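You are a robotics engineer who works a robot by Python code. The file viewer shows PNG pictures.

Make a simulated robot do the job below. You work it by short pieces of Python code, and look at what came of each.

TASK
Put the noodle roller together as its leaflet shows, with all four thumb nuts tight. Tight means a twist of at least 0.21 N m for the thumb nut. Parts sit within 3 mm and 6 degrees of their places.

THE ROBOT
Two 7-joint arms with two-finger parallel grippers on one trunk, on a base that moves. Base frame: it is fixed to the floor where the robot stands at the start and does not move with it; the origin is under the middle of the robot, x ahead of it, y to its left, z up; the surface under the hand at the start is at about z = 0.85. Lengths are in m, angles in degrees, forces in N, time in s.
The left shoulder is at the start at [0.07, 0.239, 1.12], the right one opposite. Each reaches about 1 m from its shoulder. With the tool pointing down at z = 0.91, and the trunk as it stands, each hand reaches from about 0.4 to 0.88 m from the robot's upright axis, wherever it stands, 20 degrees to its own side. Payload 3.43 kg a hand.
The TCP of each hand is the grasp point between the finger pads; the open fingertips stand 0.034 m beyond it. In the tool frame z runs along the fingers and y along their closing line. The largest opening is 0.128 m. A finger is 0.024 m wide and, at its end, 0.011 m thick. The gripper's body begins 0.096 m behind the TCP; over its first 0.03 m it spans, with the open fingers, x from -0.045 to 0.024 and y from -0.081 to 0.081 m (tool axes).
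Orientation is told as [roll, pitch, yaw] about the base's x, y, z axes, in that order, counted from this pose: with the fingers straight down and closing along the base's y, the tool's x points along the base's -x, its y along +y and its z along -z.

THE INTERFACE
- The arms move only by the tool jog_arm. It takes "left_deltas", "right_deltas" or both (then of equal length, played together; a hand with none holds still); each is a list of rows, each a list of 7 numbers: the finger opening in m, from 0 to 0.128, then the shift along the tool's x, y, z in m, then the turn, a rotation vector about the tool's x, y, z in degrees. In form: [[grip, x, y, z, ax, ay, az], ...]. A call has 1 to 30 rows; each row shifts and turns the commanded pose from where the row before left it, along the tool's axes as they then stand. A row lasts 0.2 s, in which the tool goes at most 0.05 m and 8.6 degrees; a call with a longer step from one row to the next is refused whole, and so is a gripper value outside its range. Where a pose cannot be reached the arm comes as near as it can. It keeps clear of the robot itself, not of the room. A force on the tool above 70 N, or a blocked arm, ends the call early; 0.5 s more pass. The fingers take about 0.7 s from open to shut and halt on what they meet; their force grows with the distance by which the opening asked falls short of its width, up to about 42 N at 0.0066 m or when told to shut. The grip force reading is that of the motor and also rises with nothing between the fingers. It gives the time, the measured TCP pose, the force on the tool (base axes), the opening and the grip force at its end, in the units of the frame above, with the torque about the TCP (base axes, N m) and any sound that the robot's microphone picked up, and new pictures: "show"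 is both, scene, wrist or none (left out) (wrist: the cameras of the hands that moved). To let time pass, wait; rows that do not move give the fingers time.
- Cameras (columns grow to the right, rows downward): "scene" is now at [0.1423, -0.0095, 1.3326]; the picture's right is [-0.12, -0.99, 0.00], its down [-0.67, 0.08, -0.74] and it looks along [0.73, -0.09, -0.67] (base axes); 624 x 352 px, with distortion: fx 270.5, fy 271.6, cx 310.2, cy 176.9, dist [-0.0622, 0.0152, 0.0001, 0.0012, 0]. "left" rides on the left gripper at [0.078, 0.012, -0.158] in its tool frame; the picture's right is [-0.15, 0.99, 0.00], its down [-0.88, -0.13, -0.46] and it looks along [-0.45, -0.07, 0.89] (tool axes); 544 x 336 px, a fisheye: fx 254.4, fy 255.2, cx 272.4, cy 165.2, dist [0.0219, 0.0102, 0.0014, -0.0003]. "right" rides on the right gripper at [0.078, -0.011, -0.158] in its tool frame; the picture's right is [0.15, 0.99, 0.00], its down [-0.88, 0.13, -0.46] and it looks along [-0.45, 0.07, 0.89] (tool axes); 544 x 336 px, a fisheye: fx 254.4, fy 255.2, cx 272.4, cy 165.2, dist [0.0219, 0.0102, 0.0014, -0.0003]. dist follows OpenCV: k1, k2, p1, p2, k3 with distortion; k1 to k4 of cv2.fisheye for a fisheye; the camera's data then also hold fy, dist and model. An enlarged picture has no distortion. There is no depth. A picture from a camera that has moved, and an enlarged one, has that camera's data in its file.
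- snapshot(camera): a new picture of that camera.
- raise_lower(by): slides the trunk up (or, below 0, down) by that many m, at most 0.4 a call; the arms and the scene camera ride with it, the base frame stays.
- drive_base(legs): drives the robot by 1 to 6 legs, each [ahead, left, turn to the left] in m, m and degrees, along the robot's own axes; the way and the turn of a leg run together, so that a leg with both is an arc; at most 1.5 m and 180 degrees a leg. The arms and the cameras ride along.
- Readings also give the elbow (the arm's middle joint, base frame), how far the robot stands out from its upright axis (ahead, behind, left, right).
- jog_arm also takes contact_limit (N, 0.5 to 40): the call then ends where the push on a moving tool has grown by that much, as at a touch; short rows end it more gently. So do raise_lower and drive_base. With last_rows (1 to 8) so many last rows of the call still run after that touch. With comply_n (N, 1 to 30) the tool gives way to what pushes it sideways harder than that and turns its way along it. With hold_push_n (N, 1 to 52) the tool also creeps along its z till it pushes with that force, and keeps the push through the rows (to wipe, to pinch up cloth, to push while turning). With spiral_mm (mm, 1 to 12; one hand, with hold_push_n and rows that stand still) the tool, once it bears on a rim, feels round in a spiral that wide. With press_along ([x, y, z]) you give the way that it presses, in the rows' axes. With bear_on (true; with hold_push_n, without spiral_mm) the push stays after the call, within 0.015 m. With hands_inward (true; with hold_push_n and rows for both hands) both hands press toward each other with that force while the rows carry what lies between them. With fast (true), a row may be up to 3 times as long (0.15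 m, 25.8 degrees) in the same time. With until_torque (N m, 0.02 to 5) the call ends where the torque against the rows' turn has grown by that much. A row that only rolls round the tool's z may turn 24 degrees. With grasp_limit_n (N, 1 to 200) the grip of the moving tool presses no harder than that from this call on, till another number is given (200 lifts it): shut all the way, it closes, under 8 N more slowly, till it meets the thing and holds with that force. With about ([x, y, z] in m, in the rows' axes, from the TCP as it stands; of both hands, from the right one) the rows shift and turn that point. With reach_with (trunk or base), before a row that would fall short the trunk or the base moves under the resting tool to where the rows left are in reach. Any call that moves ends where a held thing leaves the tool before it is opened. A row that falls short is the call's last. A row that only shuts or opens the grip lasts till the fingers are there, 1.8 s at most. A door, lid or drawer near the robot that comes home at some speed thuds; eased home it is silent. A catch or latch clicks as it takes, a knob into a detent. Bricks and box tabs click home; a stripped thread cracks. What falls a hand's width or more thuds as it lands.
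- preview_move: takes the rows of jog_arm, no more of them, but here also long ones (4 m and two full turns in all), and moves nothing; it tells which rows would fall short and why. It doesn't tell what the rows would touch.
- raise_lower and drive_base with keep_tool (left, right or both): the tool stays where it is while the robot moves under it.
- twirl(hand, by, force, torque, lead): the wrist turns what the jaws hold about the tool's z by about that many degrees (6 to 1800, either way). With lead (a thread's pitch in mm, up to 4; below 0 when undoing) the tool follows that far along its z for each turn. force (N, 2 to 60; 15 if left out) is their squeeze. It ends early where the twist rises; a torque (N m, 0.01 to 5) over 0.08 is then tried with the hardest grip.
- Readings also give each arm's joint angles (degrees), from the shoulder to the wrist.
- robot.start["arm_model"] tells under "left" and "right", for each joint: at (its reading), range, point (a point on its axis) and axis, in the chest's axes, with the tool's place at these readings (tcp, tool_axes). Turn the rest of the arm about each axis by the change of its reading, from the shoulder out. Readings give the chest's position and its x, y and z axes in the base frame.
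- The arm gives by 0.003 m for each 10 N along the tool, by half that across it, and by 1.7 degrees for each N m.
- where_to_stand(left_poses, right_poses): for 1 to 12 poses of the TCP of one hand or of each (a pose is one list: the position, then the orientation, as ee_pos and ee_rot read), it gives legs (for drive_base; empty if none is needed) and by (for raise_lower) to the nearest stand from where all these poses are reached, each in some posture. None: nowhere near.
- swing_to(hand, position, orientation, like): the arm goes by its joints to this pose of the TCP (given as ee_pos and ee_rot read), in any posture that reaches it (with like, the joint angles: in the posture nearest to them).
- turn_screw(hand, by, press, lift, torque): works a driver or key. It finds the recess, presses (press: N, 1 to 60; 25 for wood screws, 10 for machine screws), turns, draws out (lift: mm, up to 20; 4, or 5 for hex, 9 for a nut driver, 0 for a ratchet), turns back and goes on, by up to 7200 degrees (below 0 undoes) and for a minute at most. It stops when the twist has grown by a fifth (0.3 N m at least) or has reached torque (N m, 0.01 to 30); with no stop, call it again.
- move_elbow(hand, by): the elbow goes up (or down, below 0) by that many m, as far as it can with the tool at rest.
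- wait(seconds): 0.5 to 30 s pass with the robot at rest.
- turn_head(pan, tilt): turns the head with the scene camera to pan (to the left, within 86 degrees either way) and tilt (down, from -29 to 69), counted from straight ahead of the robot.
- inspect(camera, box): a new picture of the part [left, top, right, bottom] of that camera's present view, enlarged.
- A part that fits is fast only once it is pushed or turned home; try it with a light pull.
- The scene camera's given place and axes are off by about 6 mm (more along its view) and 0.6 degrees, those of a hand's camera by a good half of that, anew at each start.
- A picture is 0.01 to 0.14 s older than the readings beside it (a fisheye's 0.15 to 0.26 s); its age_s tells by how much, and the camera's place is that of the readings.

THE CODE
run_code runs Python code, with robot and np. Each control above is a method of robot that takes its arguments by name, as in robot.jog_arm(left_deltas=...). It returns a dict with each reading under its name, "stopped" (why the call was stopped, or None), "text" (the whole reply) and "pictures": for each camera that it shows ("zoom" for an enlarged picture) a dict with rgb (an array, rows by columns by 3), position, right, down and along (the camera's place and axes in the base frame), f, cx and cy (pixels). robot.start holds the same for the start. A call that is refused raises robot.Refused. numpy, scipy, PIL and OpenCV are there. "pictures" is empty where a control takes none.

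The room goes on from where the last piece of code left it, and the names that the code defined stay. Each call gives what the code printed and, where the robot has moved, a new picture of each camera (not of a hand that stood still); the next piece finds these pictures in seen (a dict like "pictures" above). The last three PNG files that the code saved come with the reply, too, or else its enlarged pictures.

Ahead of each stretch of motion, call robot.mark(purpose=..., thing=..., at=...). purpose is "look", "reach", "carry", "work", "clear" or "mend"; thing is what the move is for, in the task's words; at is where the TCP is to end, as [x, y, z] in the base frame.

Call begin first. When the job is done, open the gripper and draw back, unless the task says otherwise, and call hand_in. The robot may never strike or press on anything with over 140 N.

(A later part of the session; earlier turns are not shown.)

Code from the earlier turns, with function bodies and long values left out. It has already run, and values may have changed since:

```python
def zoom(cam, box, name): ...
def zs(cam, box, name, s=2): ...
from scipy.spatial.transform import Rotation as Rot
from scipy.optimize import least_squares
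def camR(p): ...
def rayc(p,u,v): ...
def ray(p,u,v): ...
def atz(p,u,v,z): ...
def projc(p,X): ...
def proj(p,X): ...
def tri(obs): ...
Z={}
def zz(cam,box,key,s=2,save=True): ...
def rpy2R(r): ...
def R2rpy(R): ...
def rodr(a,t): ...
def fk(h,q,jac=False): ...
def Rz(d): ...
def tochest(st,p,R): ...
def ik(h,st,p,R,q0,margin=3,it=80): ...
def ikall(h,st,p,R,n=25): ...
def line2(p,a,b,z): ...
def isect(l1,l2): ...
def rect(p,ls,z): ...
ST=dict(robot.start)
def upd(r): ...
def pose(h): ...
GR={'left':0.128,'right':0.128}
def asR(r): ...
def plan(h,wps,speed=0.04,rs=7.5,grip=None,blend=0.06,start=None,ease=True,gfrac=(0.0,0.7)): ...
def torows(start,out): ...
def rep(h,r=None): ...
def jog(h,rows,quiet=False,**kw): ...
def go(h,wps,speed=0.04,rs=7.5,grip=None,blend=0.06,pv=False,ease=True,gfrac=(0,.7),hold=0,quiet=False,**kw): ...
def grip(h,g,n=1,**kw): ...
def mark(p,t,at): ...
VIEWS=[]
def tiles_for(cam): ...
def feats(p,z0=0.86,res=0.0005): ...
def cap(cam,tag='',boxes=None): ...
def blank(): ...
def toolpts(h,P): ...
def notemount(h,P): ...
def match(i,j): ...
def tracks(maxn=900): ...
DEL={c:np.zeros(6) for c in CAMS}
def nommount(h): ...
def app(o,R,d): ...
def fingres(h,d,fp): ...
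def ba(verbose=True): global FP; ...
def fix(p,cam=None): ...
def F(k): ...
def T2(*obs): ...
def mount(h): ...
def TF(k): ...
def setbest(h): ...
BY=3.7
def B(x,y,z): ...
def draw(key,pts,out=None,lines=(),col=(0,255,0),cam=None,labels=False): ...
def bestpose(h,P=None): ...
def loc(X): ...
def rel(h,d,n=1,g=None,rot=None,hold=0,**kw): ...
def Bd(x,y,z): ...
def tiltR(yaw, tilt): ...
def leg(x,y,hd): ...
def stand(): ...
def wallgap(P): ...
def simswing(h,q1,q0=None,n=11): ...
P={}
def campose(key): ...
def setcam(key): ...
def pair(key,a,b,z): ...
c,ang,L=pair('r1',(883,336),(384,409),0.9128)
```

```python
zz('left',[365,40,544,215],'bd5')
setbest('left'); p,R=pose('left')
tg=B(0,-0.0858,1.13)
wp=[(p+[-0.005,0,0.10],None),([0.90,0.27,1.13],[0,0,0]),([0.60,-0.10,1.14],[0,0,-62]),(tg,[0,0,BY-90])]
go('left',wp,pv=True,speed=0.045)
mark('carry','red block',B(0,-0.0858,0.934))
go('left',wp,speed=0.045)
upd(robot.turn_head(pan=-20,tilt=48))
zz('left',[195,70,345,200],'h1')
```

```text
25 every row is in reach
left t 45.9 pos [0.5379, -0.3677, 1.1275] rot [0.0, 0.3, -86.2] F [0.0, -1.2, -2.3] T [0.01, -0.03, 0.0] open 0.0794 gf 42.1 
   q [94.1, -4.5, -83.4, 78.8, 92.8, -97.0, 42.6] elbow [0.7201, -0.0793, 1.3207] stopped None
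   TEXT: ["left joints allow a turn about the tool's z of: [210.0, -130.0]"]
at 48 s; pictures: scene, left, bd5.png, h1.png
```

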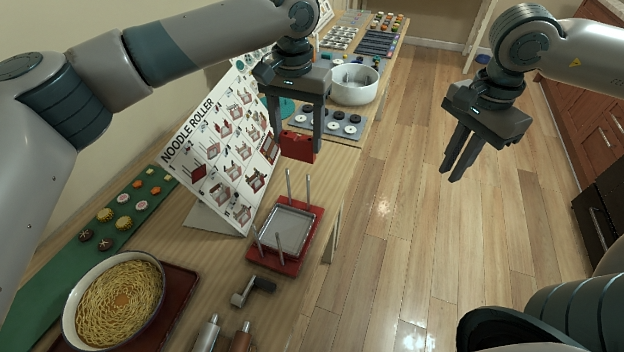

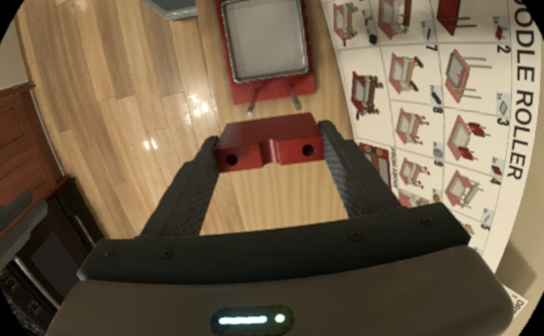

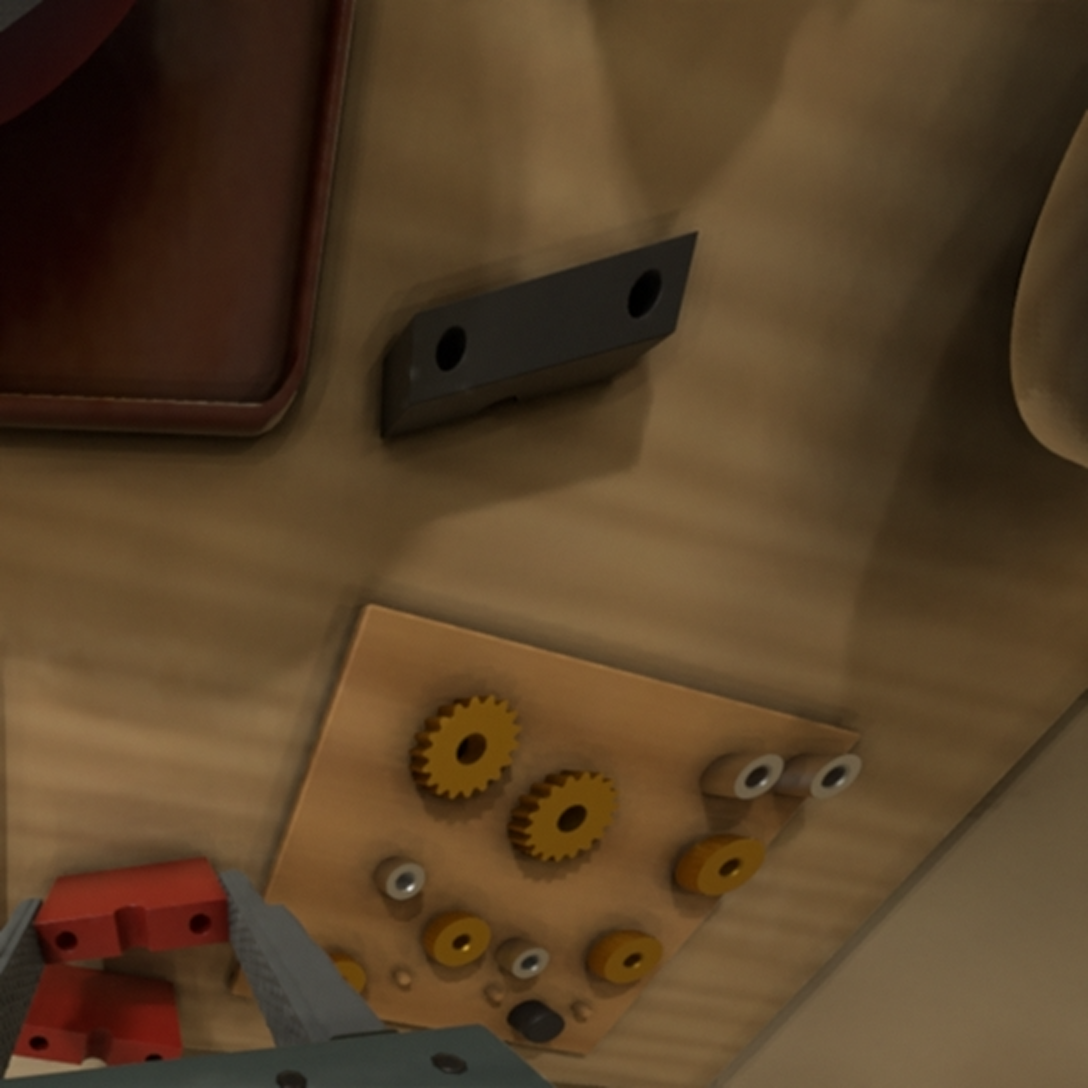

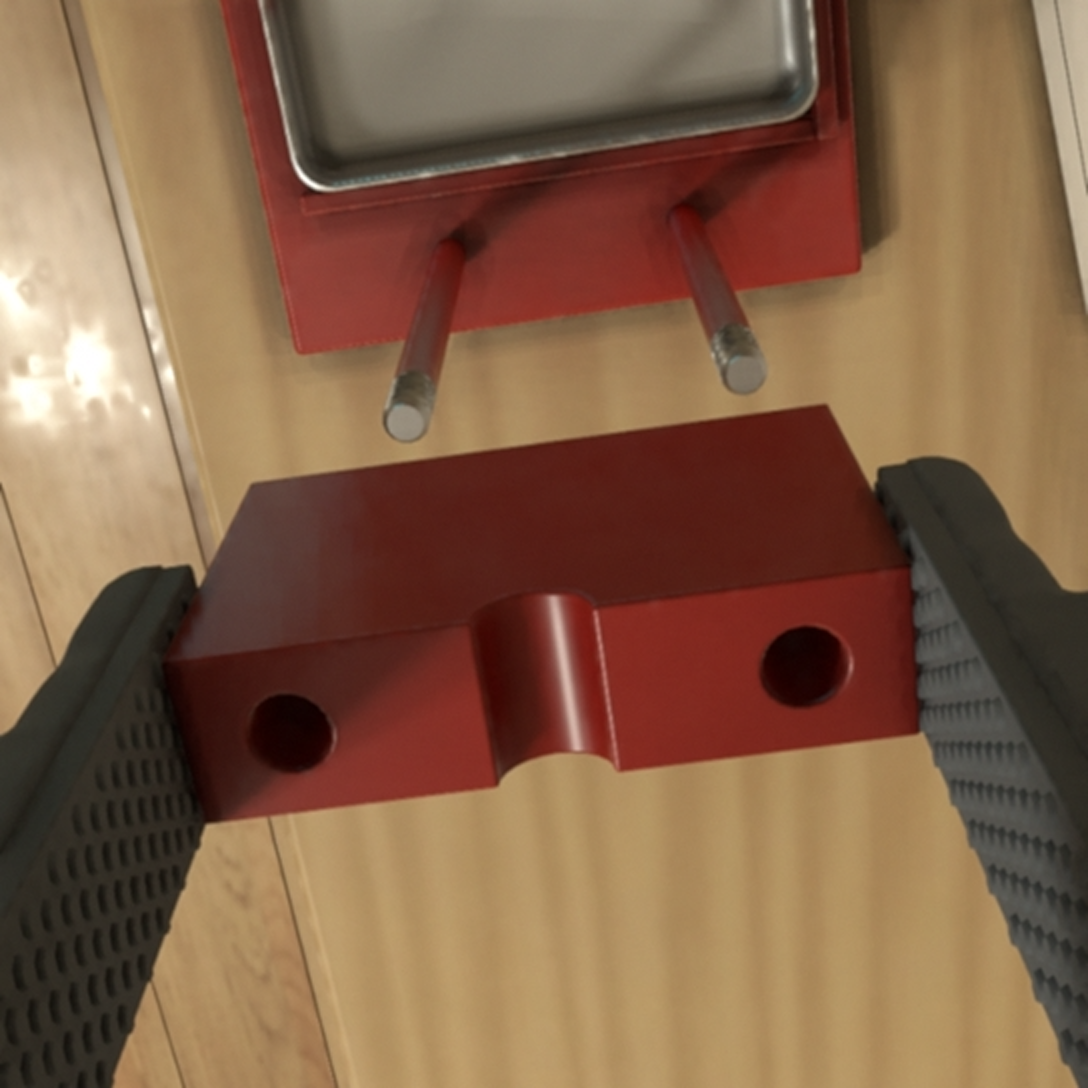

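```python
def fitpose(obs,p0,R0_,prior_rot=None,show=True):
    """obs: list of (key, model point, (u,v)); returns p,R (world)"""
    cams={k:F(k) for k,_,_ in obs}
    def f(x):
        R=Rot.from_rotvec(x[3:]).as_matrix()@R0_; r=[proj(cams[k],p0+x[:3]+R@np.array(m))[0]-uv for k,m,uv in obs]
        r=np.concatenate(r)
        if prior_rot is not None: r=np.r_[r,1.5*x[3:]/np.radians(prior_rot)]
        return r
    s=least_squares(f,np.zeros(6),x_scale=[.001]*3+[.01]*3); x=s.x
    if show: print('  res',s.fun[:2*len(obs)].round(1))
    return p0+x[:3],Rot.from_rotvec(x[3:]).as_matrix()@R0_
def eul(R): return Rot.from_matrix(R).as_euler('xyz',degrees=True).round(2)
HL,HT=0.03975,0.0096
def blockobs(k,H,holeN=None,holeF=None,tcN=None,tcF=None,tbN=None,tbF=None,bN=None,bF=None):
    # block frame = base frame axes: x along its length (F = far, +x), y toward the camera, origin at the top's middle
    M=dict(holeN=(-.028,0,0),holeF=(.028,0,0),tcN=(-HL,HT,0),tcF=(HL,HT,0),tbN=(-HL,-HT,0),tbF=(HL,-HT,0),bN=(-HL,HT,-H),bF=(HL,HT,-H))
    V=locals(); return [(k,M[n],V[n]) for n in M if V[n] is not None]
RY=0.0858; RH=0.144
p,R=setcam('h1')
pb,Rb=fitpose(blockobs('h1',.0605,(292,733),(806,666),(165,660),(909,565),(205,822),(919,732),(251,484),(828,404)),p-[0,0,.009],Rz(BY))
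print('block top',loc(pb),eul(Rb),'in tool',R.T@(pb-p))
ob=[('h1',(-.028,-RY,RH),(405,421)),('h1',(.028,-RY,RH),(744,373)),('h1',(-.028,-RY,0),(452,253)),('h1',(.028,-RY,0),(684,218)),('h1',(-.069,-.104,0),(298,354)),('h1',(.069,-.104,0),(861,269))]
pa,Ra=fitpose(ob,B(0,0,.865),Rz(BY),prior_rot=[.15,.15,5])
print('base',loc(pa),eul(Ra))
for z in (1.008,1.009,1.010): 
    c,a,L=pair('h1',(744,373),(405,421),z); print(loc(c),a,L)
print('block bottom',loc(pb+Rb@[0,0,-.0605]),'rod top',loc(pa+Ra@[0,-RY,RH]),'tool',loc(p),R2rpy(R))
```

```text
res [-1.1 -2.5 -1.  -1.2 -1.2  4.5  2.4  1.8  0.8 -2.1 -0.1 -1.4  0.3 -0.1 -0.2  1.1]
block top [-0.0047 -0.0902  1.1186] [ 0.37 -0.04  3.2 ] in tool [-0.0001  0.0003  0.0094]
  res [ 0.1  0.7  0.2 -0.7 -1.3  0.1 -0.5 -0.2  0.9 -0.6  0.5  0.7]
base [ 0.0003 -0.0018  0.8655] [-0.   -0.03  3.63]
[ 0.    -0.088  1.008] 3.392996747353289 0.056261878270505064
[ 0.     -0.0877  1.009 ] 3.3929967473532896 0.05605978391113704
[ 0.0001 -0.0874  1.01  ] 3.39299674735329 0.055857689551769014
block bottom [-0.0046 -0.0898  1.0581] rod top [ 0.0001 -0.0875  1.0095] tool [-0.005  -0.0901  1.128 ] [  0.1338   0.0976 -86.3514]
at 48 s; pictures: none, as the robot has not moved
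```

```python
def align(h,key,src,dst,dyaw=0.0,drot=None,extra=(0,0,0),**kw):
    """move so that the held point src (world, as seen in picture key) comes to dst+extra, turning about it"""
    p,R=setcam(key); Q=Rz(dyaw) if drot is None else drot
    tp=np.array(dst)+np.array(extra)+Q@(p-np.array(src)); dz=tp[2]-p[2]
    mid=tp.copy(); mid[2]=p[2]+0.55*dz
    return go(h,[(mid,Q@R),(tp,None)],speed=kw.pop('speed',0.02),blend=0.01,**kw)
align('left','h1',pb+Rb@[0,0,-.0605],pa+Ra@[0,-RY,RH],dyaw=0.25,extra=(0,0,.003))
zz('left',[195,40,345,190],'h2'); zz('scene',[245,150,349,208],'s2')
```

```text
left t 49.9 pos [0.5436, -0.3635, 1.083] rot [0.2, 0.1, -86.4] F [-0.1, 0.5, -2.4] T [0.03, 0.02, 0.0] open 0.0794 gf 42.1 
   q [90.6, -3.2, -86.3, 80.8, 89.7, -93.7, 42.9] elbow [0.7316, -0.0768, 1.301] stopped None
   TEXT: ["left joints allow a turn about the tool's z of: [210.0, -130.0]"]
at 50 s; pictures: scene, left, h2.png, s2.png
```

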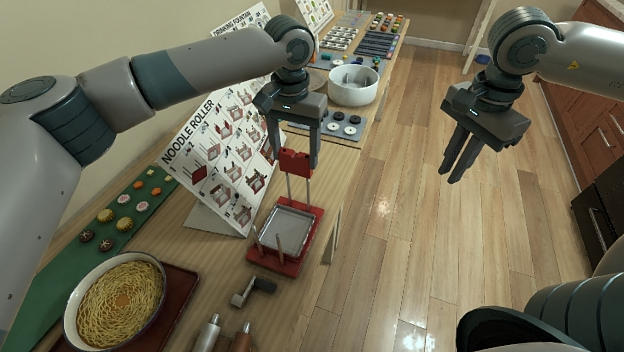

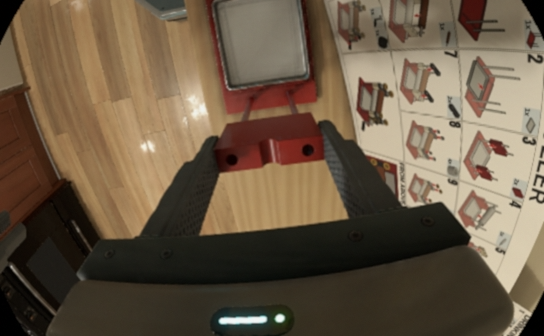

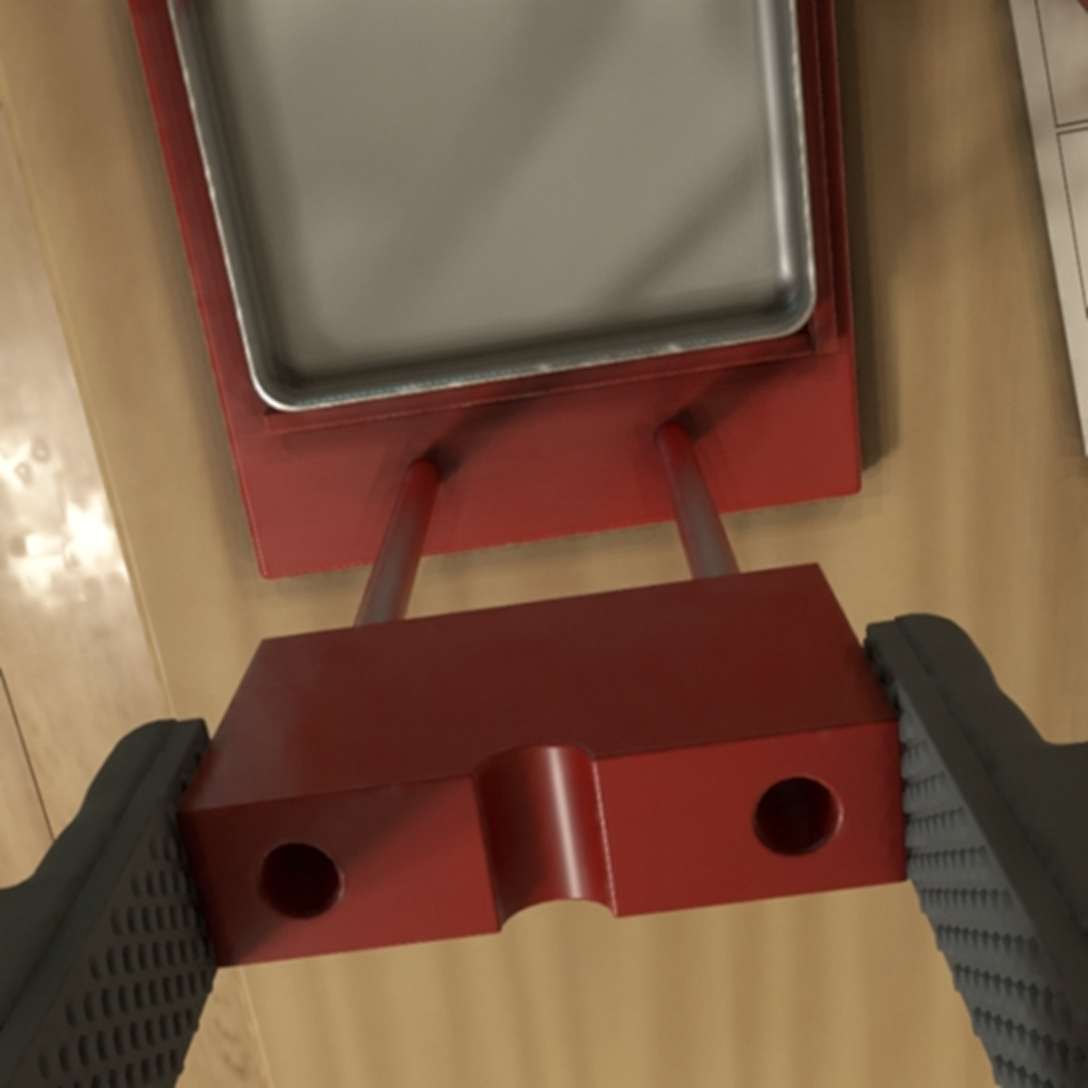

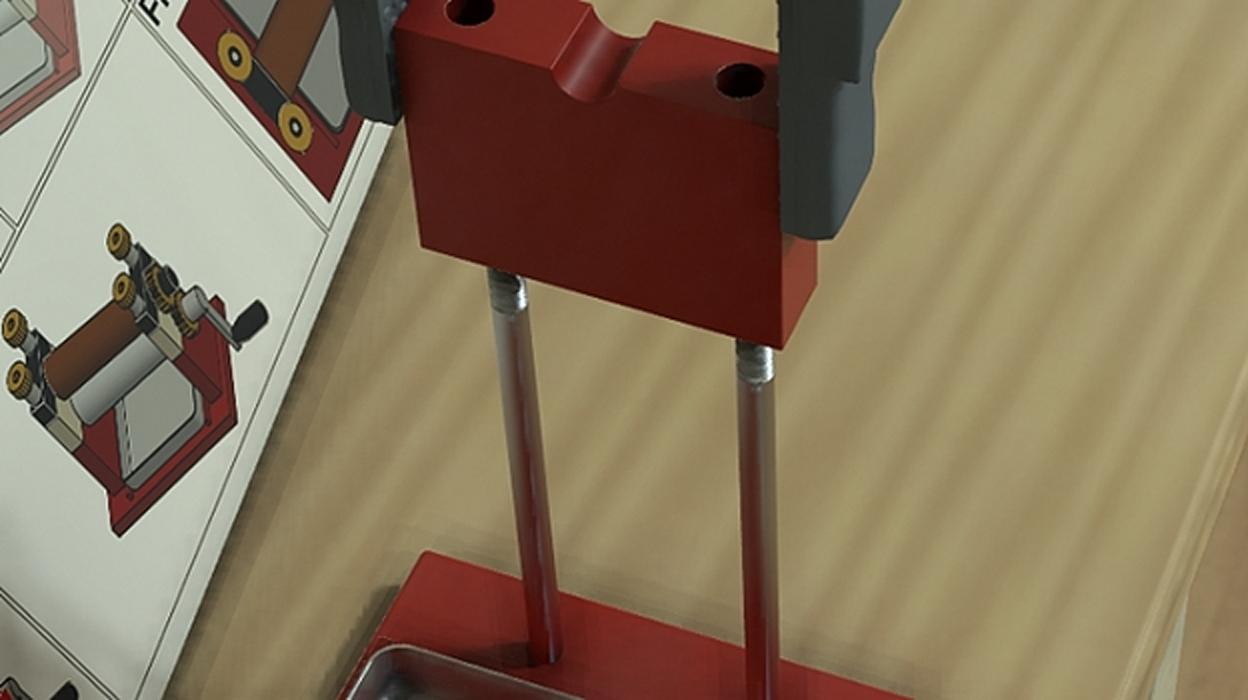

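```python
def fitpose(obs,p0,R0_,prior_rot=None,prior_pos=None,show=True):
    """obs: (key, model point or (pt1,pt2) line, (u,v))"""
    cams={k:F(k) for k,_,_ in obs}
    def f(x,pri=True):
        R=Rot.from_rotvec(x[3:]).as_matrix()@R0_; r=[]
        for k,m,uv in obs:
            m=np.array(m,float); q=proj(cams[k],p0+x[:3]+m@R.T)
            if m.ndim==1: r+=list(q[0]-uv)
            else:
                u=(q[1]-q[0])/np.linalg.norm(q[1]-q[0]); w=np.array(uv)-q[0]; r.append(u[0]*w[1]-u[1]*w[0])
        if pri and prior_rot is not None: r+=list(1.5*x[3:]/np.radians(prior_rot))
        if pri and prior_pos is not None: r+=list(1.5*x[:3]/np.array(prior_pos))
        return np.array(r)
    x=least_squares(f,np.zeros(6),x_scale=[.001]*3+[.01]*3).x
    if show: print('  res',f(x,False).round(1))
    return p0+x[:3],Rot.from_rotvec(x[3:]).as_matrix()@R0_
def rodline(sx,sy): return ((sx*.028,sy*RY,0),(sx*.028,sy*RY,RH))
p,R=setcam('h2')
pb,Rb=fitpose(blockobs('h2',.0605,(302,880),(797,816),(180,812),(895,719),(218,966),(907,879),(262,640),(818,563)),p-[0,0,.009],Rz(BY))
ob=[('h2',rodline(-1,-1),(381,622)),('h2',rodline(1,-1),(715,576)),('h2',(-.028,-RY,0),(425,473)),('h2',(.028,-RY,0),(673,436)),('h2',(-.069,-.104,0),(262,579)),('h2',(.069,-.104,0),(861,490))]
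pa,Ra=fitpose(ob,B(0,0,.865),Rz(BY),prior_rot=[.1,.1,5],prior_pos=[1,1,.001])
print(loc(pa),eul(Ra),eul(Rb))
print('block bottom',loc(pb+Rb@[0,0,-.0605]),'rod top',loc(pa+Ra@[0,-RY,RH]),'tool',loc(p),R2rpy(R))
```

```text
res [-0.9 -1.5 -1.  -1.3 -1.4  3.1  3.2  1.4  1.2 -1.5 -1.3 -1.1  0.4  0.1 -0.1  0.7]
  res [-1.3  1.3 -0.8  0.6 -1.3  0.4  2.2 -0.5 -0.   0.5]
[0.0005 0.0004 0.8653] [0.04 0.   3.68] [ 0.45 -0.04  3.25]
block bottom [ 0.0007 -0.0844  1.0129] rod top [ 0.0004 -0.0855  1.0093] tool [ 0.0004 -0.0846  1.0833] [  0.1497   0.0493 -86.3513]
at 50 s; pictures: none, as the robot has not moved
```

```python
setbest('left')
p,R=pose('left')
rows=[[GR['left']]+list(R.T@Bd(-0.0002,-0.0008,-0.0015))+list(R.T@np.array([0,0,0.3]))]+[[GR['left']]+list(R.T@Bd(0,0,-0.004))+[0,0,0]]*5
r=jog('left',[[float(x) for x in w] for w in rows],contact_limit=5)
print(loc(bestpose('left')[0]))
```

```text
left t 51.6 pos [0.5422, -0.363, 1.0623] rot [0.0, 0.0, -86.0] F [-0.5, -1.0, -1.7] T [-0.16, 0.01, -0.04] open 0.0794 gf 42.6 
   q [88.9, -3.1, -87.3, 81.0, 88.2, -92.5, 43.4] elbow [0.726, -0.0736, 1.287] stopped None
   TEXT: ["left joints allow a turn about the tool's z of: [210.0, -130.0]"]
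[ 0.0004 -0.0853  1.0627]
at 52 s; pictures: scene, left
```

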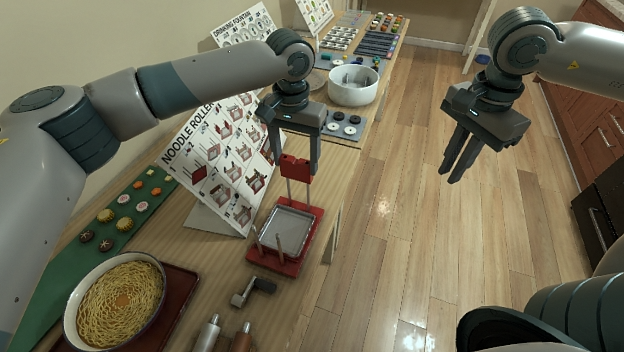

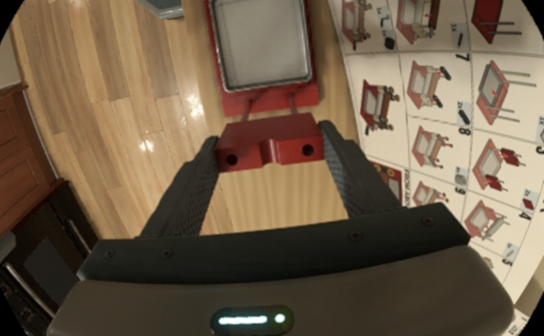

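```python
r=rel('left',[0,0,-0.130],n=26,contact_limit=7)
print(loc(bestpose('left')[0]))
```

```text
left t 57.7 pos [0.543, -0.3638, 0.9357] rot [-0.1, -0.1, -86.1] F [-1.0, -2.5, -2.3] T [-0.06, 0.02, -0.06] open 0.0794 gf 41.9 
   q [79.0, -3.5, -93.7, 78.0, 79.6, -84.6, 41.6] elbow [0.722, -0.0748, 1.2097] stopped stopped in row 26 (left hand): the force on the tool changed by as much as was asked; the commanded pose now lies on the row's line, as far along as the tool got
   TEXT: ["left joints allow a turn about the tool's z of: [210.0, -150.0]", "stopped in row 26 (left hand): the force on the tool changed by as much as was asked; the commanded pose now lies on the row's line, as far along as the tool got"]
[ 0.0008 -0.0851  0.9354]
at 58 s; pictures: scene, left
```

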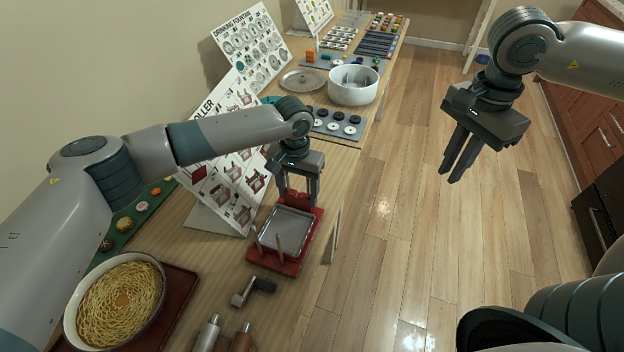

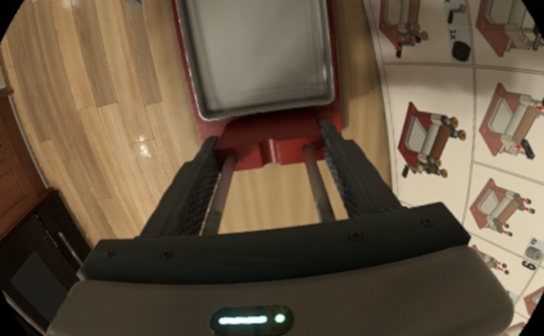

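```python
mark('clear','red block',B(0,-0.0858,1.09))
grip('left',0.098,quiet=True)
setbest('left'); p,R=pose('left')
Rr=tiltR(-0.6,10); g2=np.array([1.0681,0.3689,0.9005])-0.022*Rr[:,2]; print(g2)
wp=[(p+[0,0,0.17],None),([0.60,-0.10,1.12],[0,0,-62]),([0.93,0.29,1.08],tiltR(-8,8)),(g2+[-0.008,0,0.075],Rr)]
mark('reach','red block',g2)
go('left',wp,speed=0.045,blend=0.05)
zz('left',[205,70,335,200],'r2'); zz('scene',[240,170,344,290],'s2')
```

```text
[1.0643 0.3689 0.9222]
left t 65.3 pos [1.0554, 0.3696, 1.0014] rot [0.0, -10.0, -0.5] F [0.4, 0.2, -0.8] T [-0.05, -0.03, 0.0] open 0.0984 gf 0.1 
   q [78.9, 97.5, -89.6, 97.6, 82.6, -72.2, 46.7] elbow [0.7581, 0.583, 1.2954] stopped None
   TEXT: ["left joints allow a turn about the tool's z of: [210.0, -120.0]"]
at 65 s; pictures: scene, left, r2.png, s2.png
```

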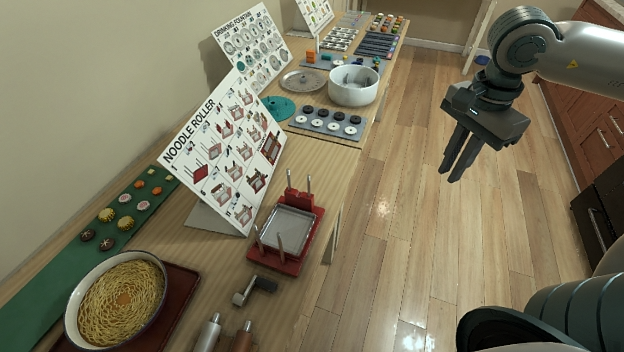

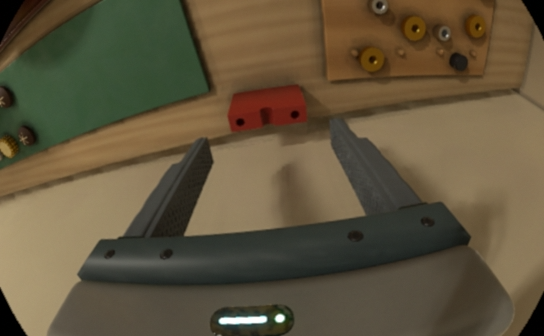

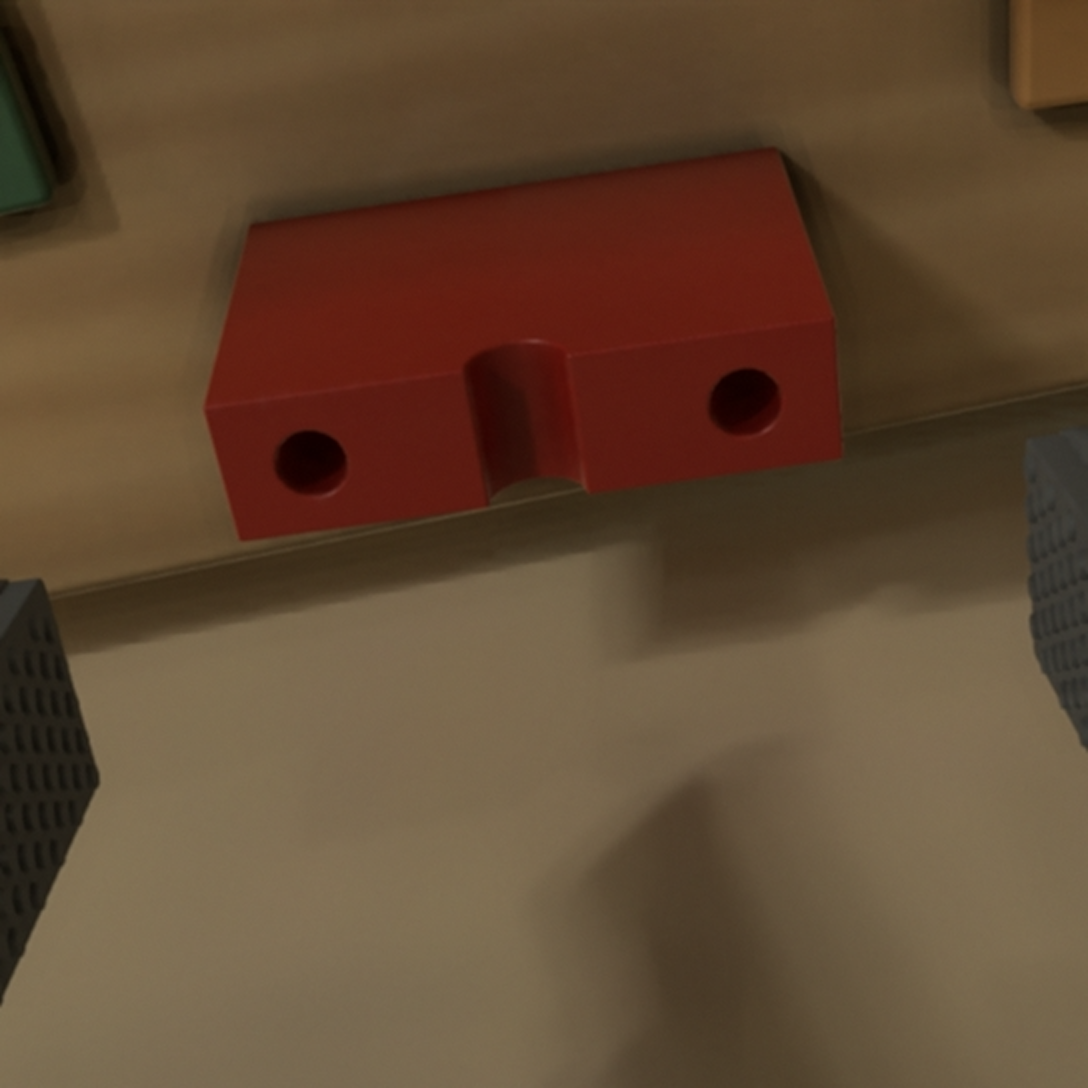

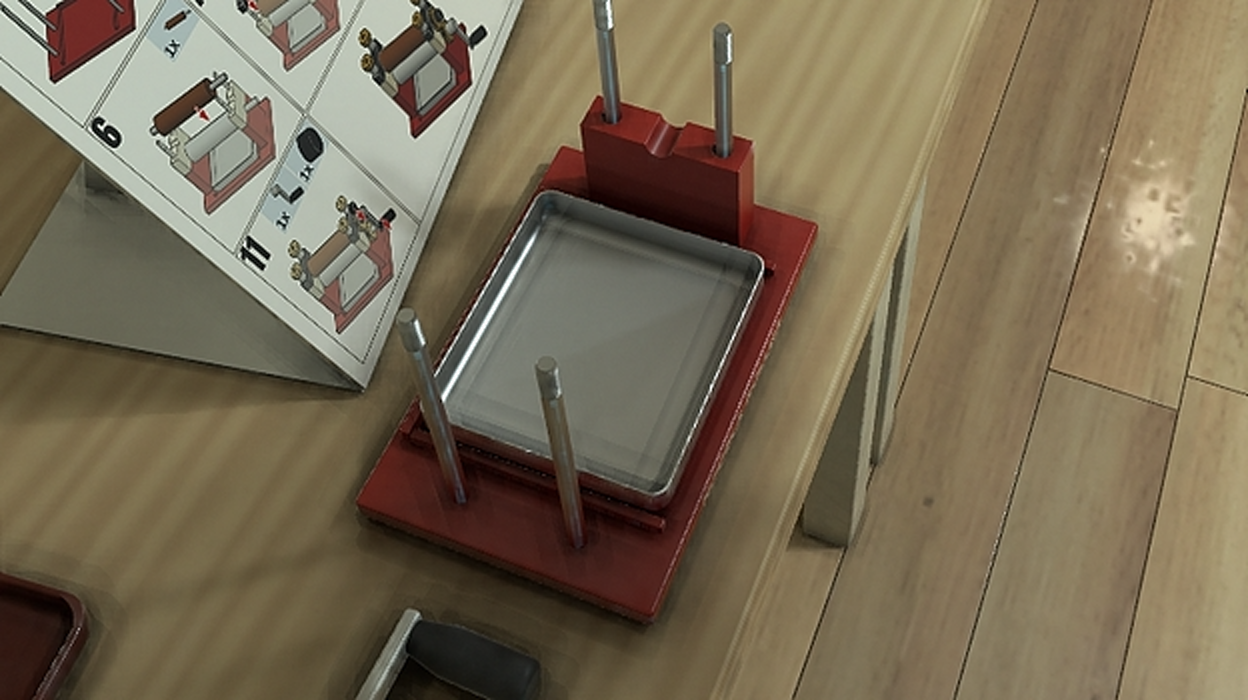

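```python
notemount('left',seen['left'])
zz('left',[340,0,490,100],'bd6')
c,ang,L=pair('r2',(745,402),(311,463),0.9128); print(c,ang,L)
setcam('r2')
Rr=tiltR(ang-90,10); g2=np.array([c[0],c[1],0.9005])-0.022*Rr[:,2]
go('left',[(g2+[0,0,0.04],Rr),(g2,None)],speed=0.03,blend=0.02)
grip('left',0.06)
assert 0.077<ST['left_opening']<0.082
setbest('left'); p,R=pose('left')
Rp=tiltR(BY-90,10); tg=B(0,RY,1.009+0.0605+0.035)+[0,0,-0.0123]-0.022*Rp[:,2]; print(tg)
wp=[(p+[-0.012,0,0.10],None),([0.92,0.27,1.12],tiltR(-12,10)),([0.60,-0.08,1.125],tiltR(-70,10)),(tg,Rp)]
mark('carry','red block',tg-[0,0,0.179])
go('left',wp,speed=0.045)
zz('left',[195,40,345,190],'h1')
```

```text
[1.0667 0.3678 0.9128] 89.26293243317657 0.055938367151703444
left t 66.8 pos [1.064, 0.3679, 0.9216] rot [0.0, -10.0, -0.6] F [-1.2, 0.5, -0.1] T [0.0, 0.0, -0.01] open 0.0984 gf 0.1 
   q [72.4, 93.4, -95.3, 93.0, 81.7, -60.0, 47.9] elbow [0.7788, 0.5636, 1.2891] stopped None
   TEXT: ["left joints allow a turn about the tool's z of: [220.0, -120.0]"]
left t 67.4 pos [1.0637, 0.3681, 0.9215] rot [-0.1, -10.0, -0.6] F [0.6, -0.5, -0.3] T [0.06, -0.03, 0.01] open 0.0795 gf 42.1 
   q [72.3, 93.5, -95.3, 93.0, 81.7, -60.0, 47.9] elbow [0.7788, 0.5636, 1.2891] stopped None
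   TEXT: ["left joints allow a turn about the tool's z of: [220.0, -120.0]"]
[ 0.5302 -0.1894  1.1139]
left t 71.2 pos [0.7846, 0.1199, 1.1229] rot [-0.1, -9.8, -36.9] F [0.4, -0.3, -2.8] T [0.0, 0.0, -0.04] open 0.0795 gf 42.0 
   q [90.9, 77.4, -76.7, 143.9, 92.0, -95.5, 74.5] elbow [0.8489, 0.4659, 1.3023] stopped None
   TEXT: ['left hand out of reach, approached as far as the arm can: row 12 (row 12: joint 4 at its end (1 is at the shoulder); short by 0.008 m and 1.0 degrees)', "left joints allow a turn about the tool's z of: [240.0, -90.0]"]
at 71 s; pictures: scene, left, bd6.png, h1.png
```

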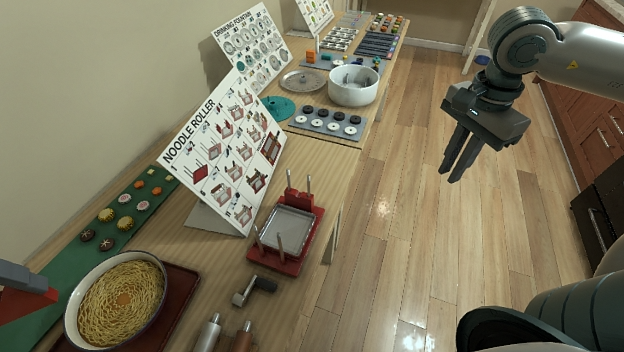

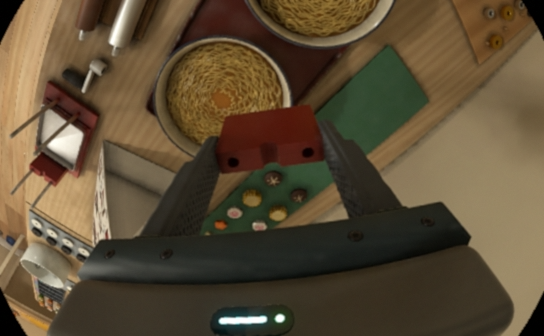

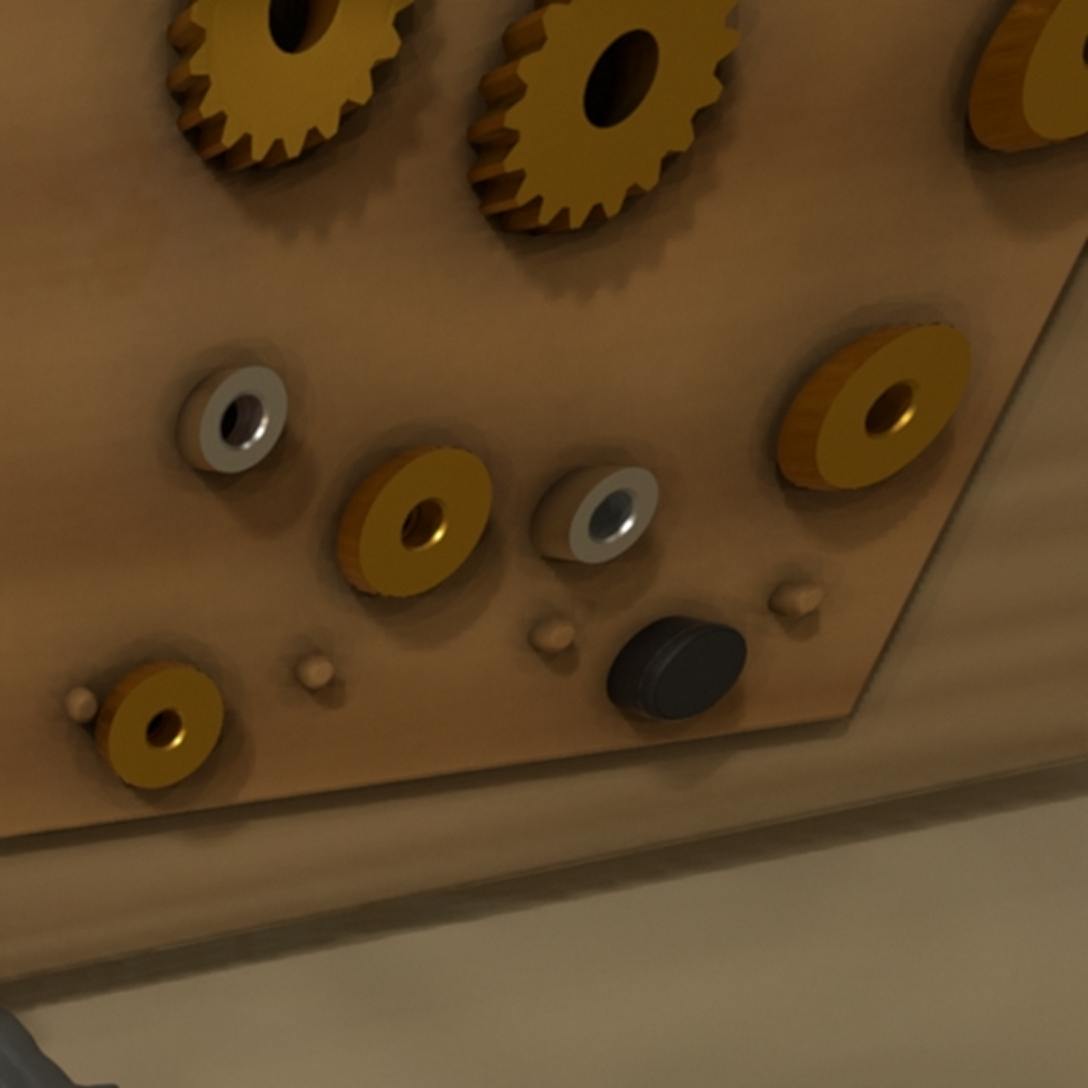

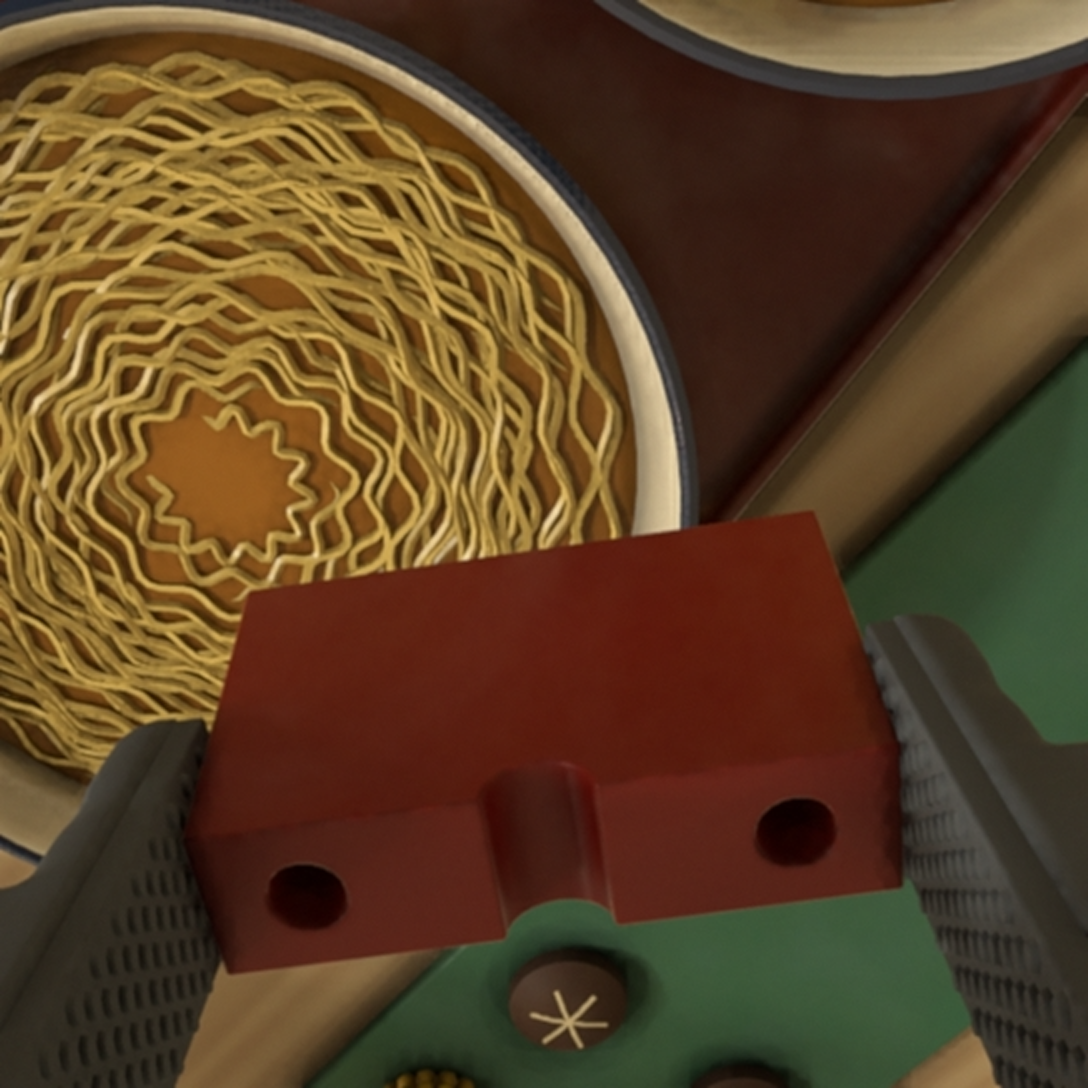

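```python
notemount('left',seen['left'])
cap('left','bowl',boxes=[[150,30,260,140],[230,0,340,110],[300,0,410,110],[430,0,540,110],[20,0,150,130]])
X=ba(verbose=False); print(DEL['left'][:3]*1e3,np.degrees(DEL['left'][3:]),VIEWS[-1]['E'])
_go=go
def go(h,wps,**kw):
    if not kw.get('pv'):
        a={k:v for k,v in kw.items() if k in('speed','rs','grip','blend','ease','gfrac')}
        s,out=plan(h,wps,**a); rows=torows(s,out)
        if len(rows)>30: print('long path',len(rows)); rows=torows(s,out[1::2]+out[-1:])
        t=robot.preview_move(**{h+'_deltas':rows})['text']
        if 'every row is in reach' not in t: raise RuntimeError(t)
    return _go(h,wps,**kw)
setbest('left')
go('left',[([0.74,-0.01,1.125],tiltR(-55,10)),([0.62,-0.13,1.122],tiltR(-76,10)),(tg,Rp)],speed=0.04)
zz('left',[195,40,345,190],'h1')
```

```text
view 12 left bowl 4362
[1.1986 0.7108 0.6925] [-0.2628  0.3165 -0.0144] [-0.0008  0.0004  0.     -0.0003  0.0004 -0.0003]
left t 74.5 pos [0.5288, -0.188, 1.1095] rot [0.1, -9.9, -86.5] F [-1.1, 0.7, -2.3] T [0.06, -0.01, -0.01] open 0.0795 gf 41.7 
   q [90.5, 14.2, -81.7, 125.8, 85.7, -93.3, 69.9] elbow [0.8181, 0.0167, 1.3053] stopped None
   TEXT: ["left joints allow a turn about the tool's z of: [240.0, -100.0]"]
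at 75 s; pictures: scene, left, h1.png
```

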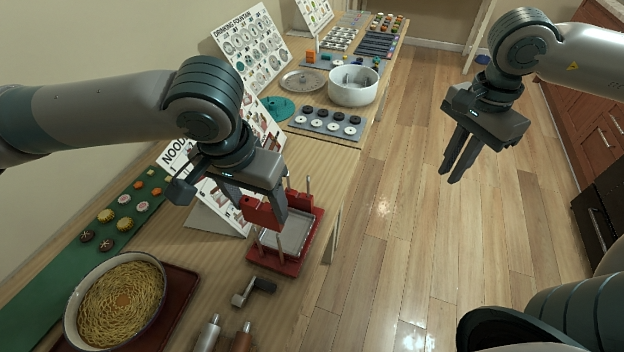

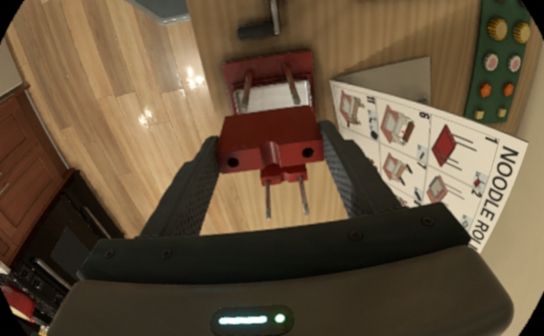

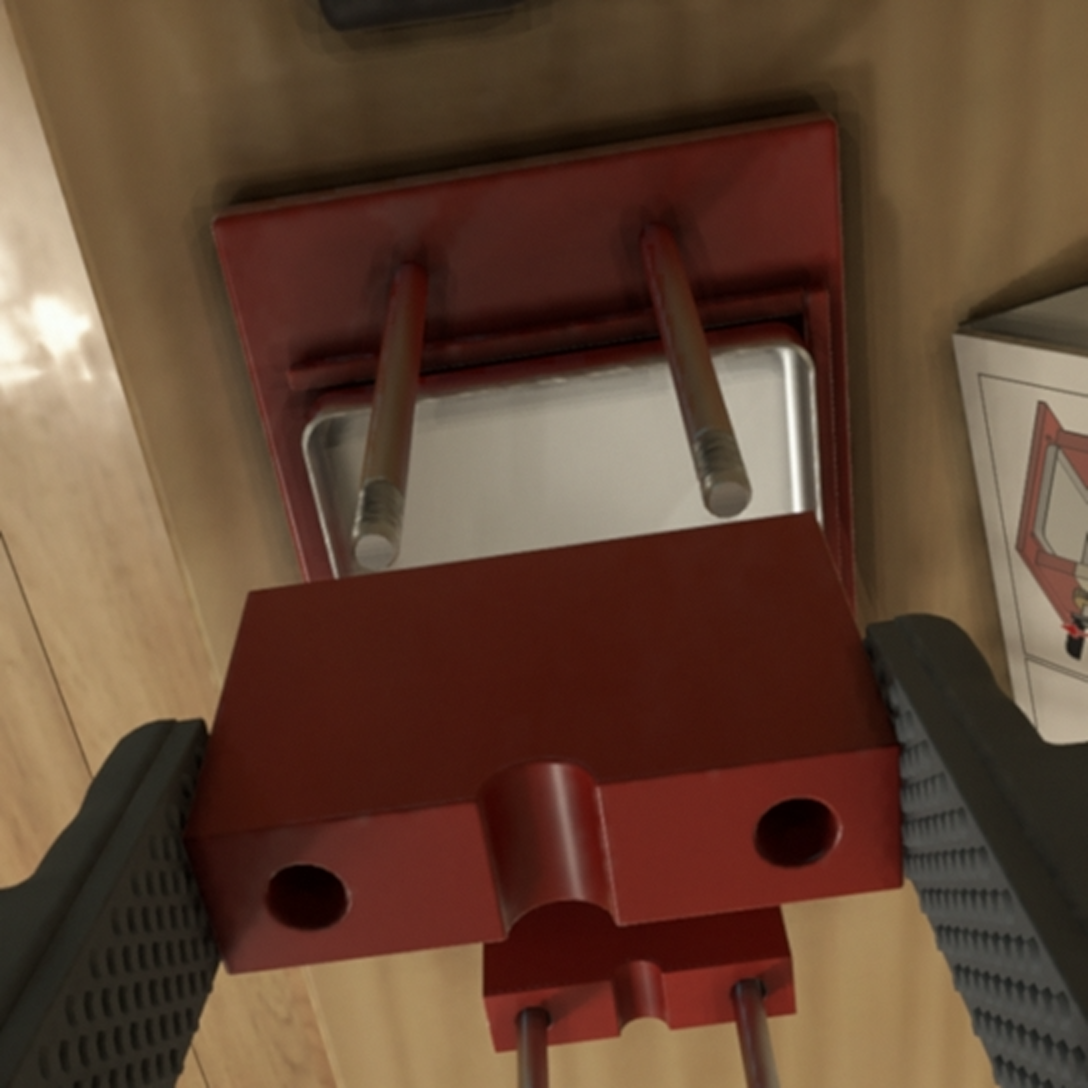

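```python
notemount('left',seen['left'])
cap('left','L',boxes=[[325,50,435,160],[400,110,510,220],[440,10,544,130]])
X=ba(verbose=False); print(DEL['left'][:3]*1e3,np.degrees(DEL['left'][3:]),VIEWS[-1]['E'])
p,R=setcam('h1')
pb,Rb=fitpose(blockobs('h1',.0605,(309,897),(798,832),(188,839),(897,744),(229,973),(901,885),(248,592),(814,512)),p-[0,0,.009],Rz(BY))
print('block top',loc(pb),eul(Rb),'in tool',R.T@(pb-p))
ob=[('h1',(-.028,RY,RH),(375,550)),('h1',(.028,RY,RH),(727,498)),('h1',(-.028,RY,0),(411,278)),('h1',(.028,RY,0),(657,240)),('h1',(-.069,.104,0),(214,221)),('h1',(.069,.104,0),(835,121))]
pa,Ra=fitpose(ob,B(0,0,.865),Rz(BY),prior_rot=[.15,.15,5])
print('base',loc(pa),eul(Ra)); c,a,L=pair('h1',(727,498),(375,550),1.009); print(loc(c),a,L)
print('block bottom',loc(pb+Rb@[0,0,-.0605]),'rod top',loc(pa+Ra@[0,RY,RH]),'tool',loc(p),R2rpy(R))
```

```text
view 13 left L 3040
[1.2089 0.6437 0.5631] [-0.2453  0.3417 -0.0354] [-0.0001 -0.0001 -0.0004  0.001   0.0003 -0.0004]
  res [ 0.1 -1.8 -1.9 -1.  -2.   2.1  2.4  1.4  1.4 -1.3  0.3 -0.2  0.3  0.6 -0.6  0.2]
block top [-0.0019  0.0848  1.0985] [0.52 0.06 3.21] in tool [-0.0034  0.0002  0.0119]
  res [-0.4 -0.1  0.7 -0.1  0.5 -1.  -0.6 -1.5 -0.4  1.2  0.1  1.4]
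base [ 0.0004 -0.0003  0.8642] [ 0.03 -0.05  3.52]
[0.0006 0.0858 1.009 ] 3.512413346854458 0.05564700080000681
block bottom [-0.002   0.0853  1.038 ] rod top [0.0006 0.0854 1.0082] tool [-0.0022  0.0902  1.1096] [  0.1452 -10.0168 -86.5284]
at 75 s; pictures: 229_zoom.png, 230_zoom.png, 231_zoom.png
```

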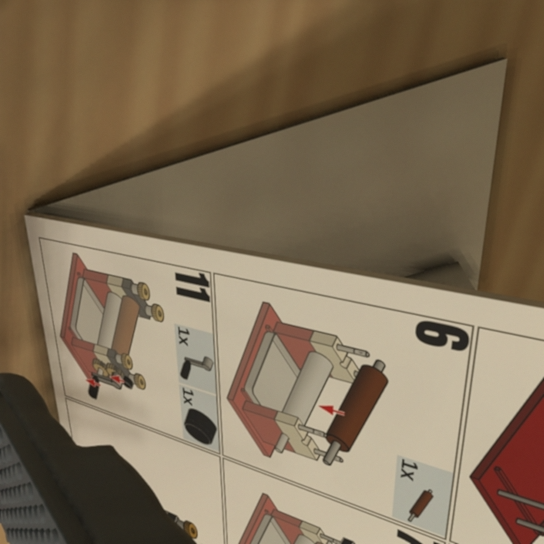

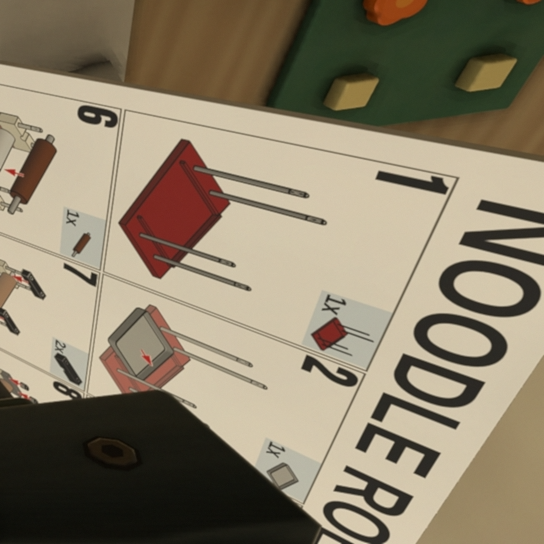

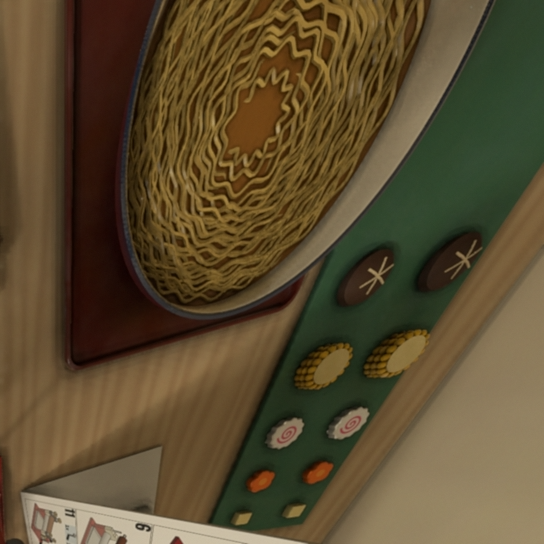

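```python
align('left','h1',pb+Rb@[0,0,-.0605],pa+Ra@[0,RY,RH],dyaw=0.3,extra=(0,0,.004))
r=rel('left',[0,0,-0.150],n=30,contact_limit=6)
print(loc(bestpose('left')[0]))
```

```text
left t 75.7 pos [0.531, -0.1871, 1.0822] rot [0.2, -9.8, -86.0] F [0.1, 0.0, -2.9] T [0.01, 0.02, -0.01] open 0.0795 gf 42.5 
   q [88.0, 14.7, -84.0, 126.3, 82.2, -92.4, 70.1] elbow [0.8213, 0.019, 1.2828] stopped None
   TEXT: ["left joints allow a turn about the tool's z of: [240.0, -100.0]"]
left t 79.4 pos [0.5322, -0.1871, 1.0142] rot [0.0, -10.0, -86.3] F [-1.6, -4.7, -3.7] T [0.0, 0.06, -0.1] open 0.0795 gf 42.1 
   q [81.7, 15.4, -89.6, 126.2, 72.8, -89.7, 69.2] elbow [0.8185, 0.0307, 1.2325] stopped stopped in row 16 (left hand): the force on the tool changed by as much as was asked; the commanded pose now lies on the row's line, as far along as the tool got
   TEXT: ["left joints allow a turn about the tool's z of: [250.0, -110.0]", "stopped in row 16 (left hand): the force on the tool changed by as much as was asked; the commanded pose now lies on the row's line, as far along as the tool got"]
[0.0014 0.0908 1.0149]
at 79 s; pictures: scene, left
```

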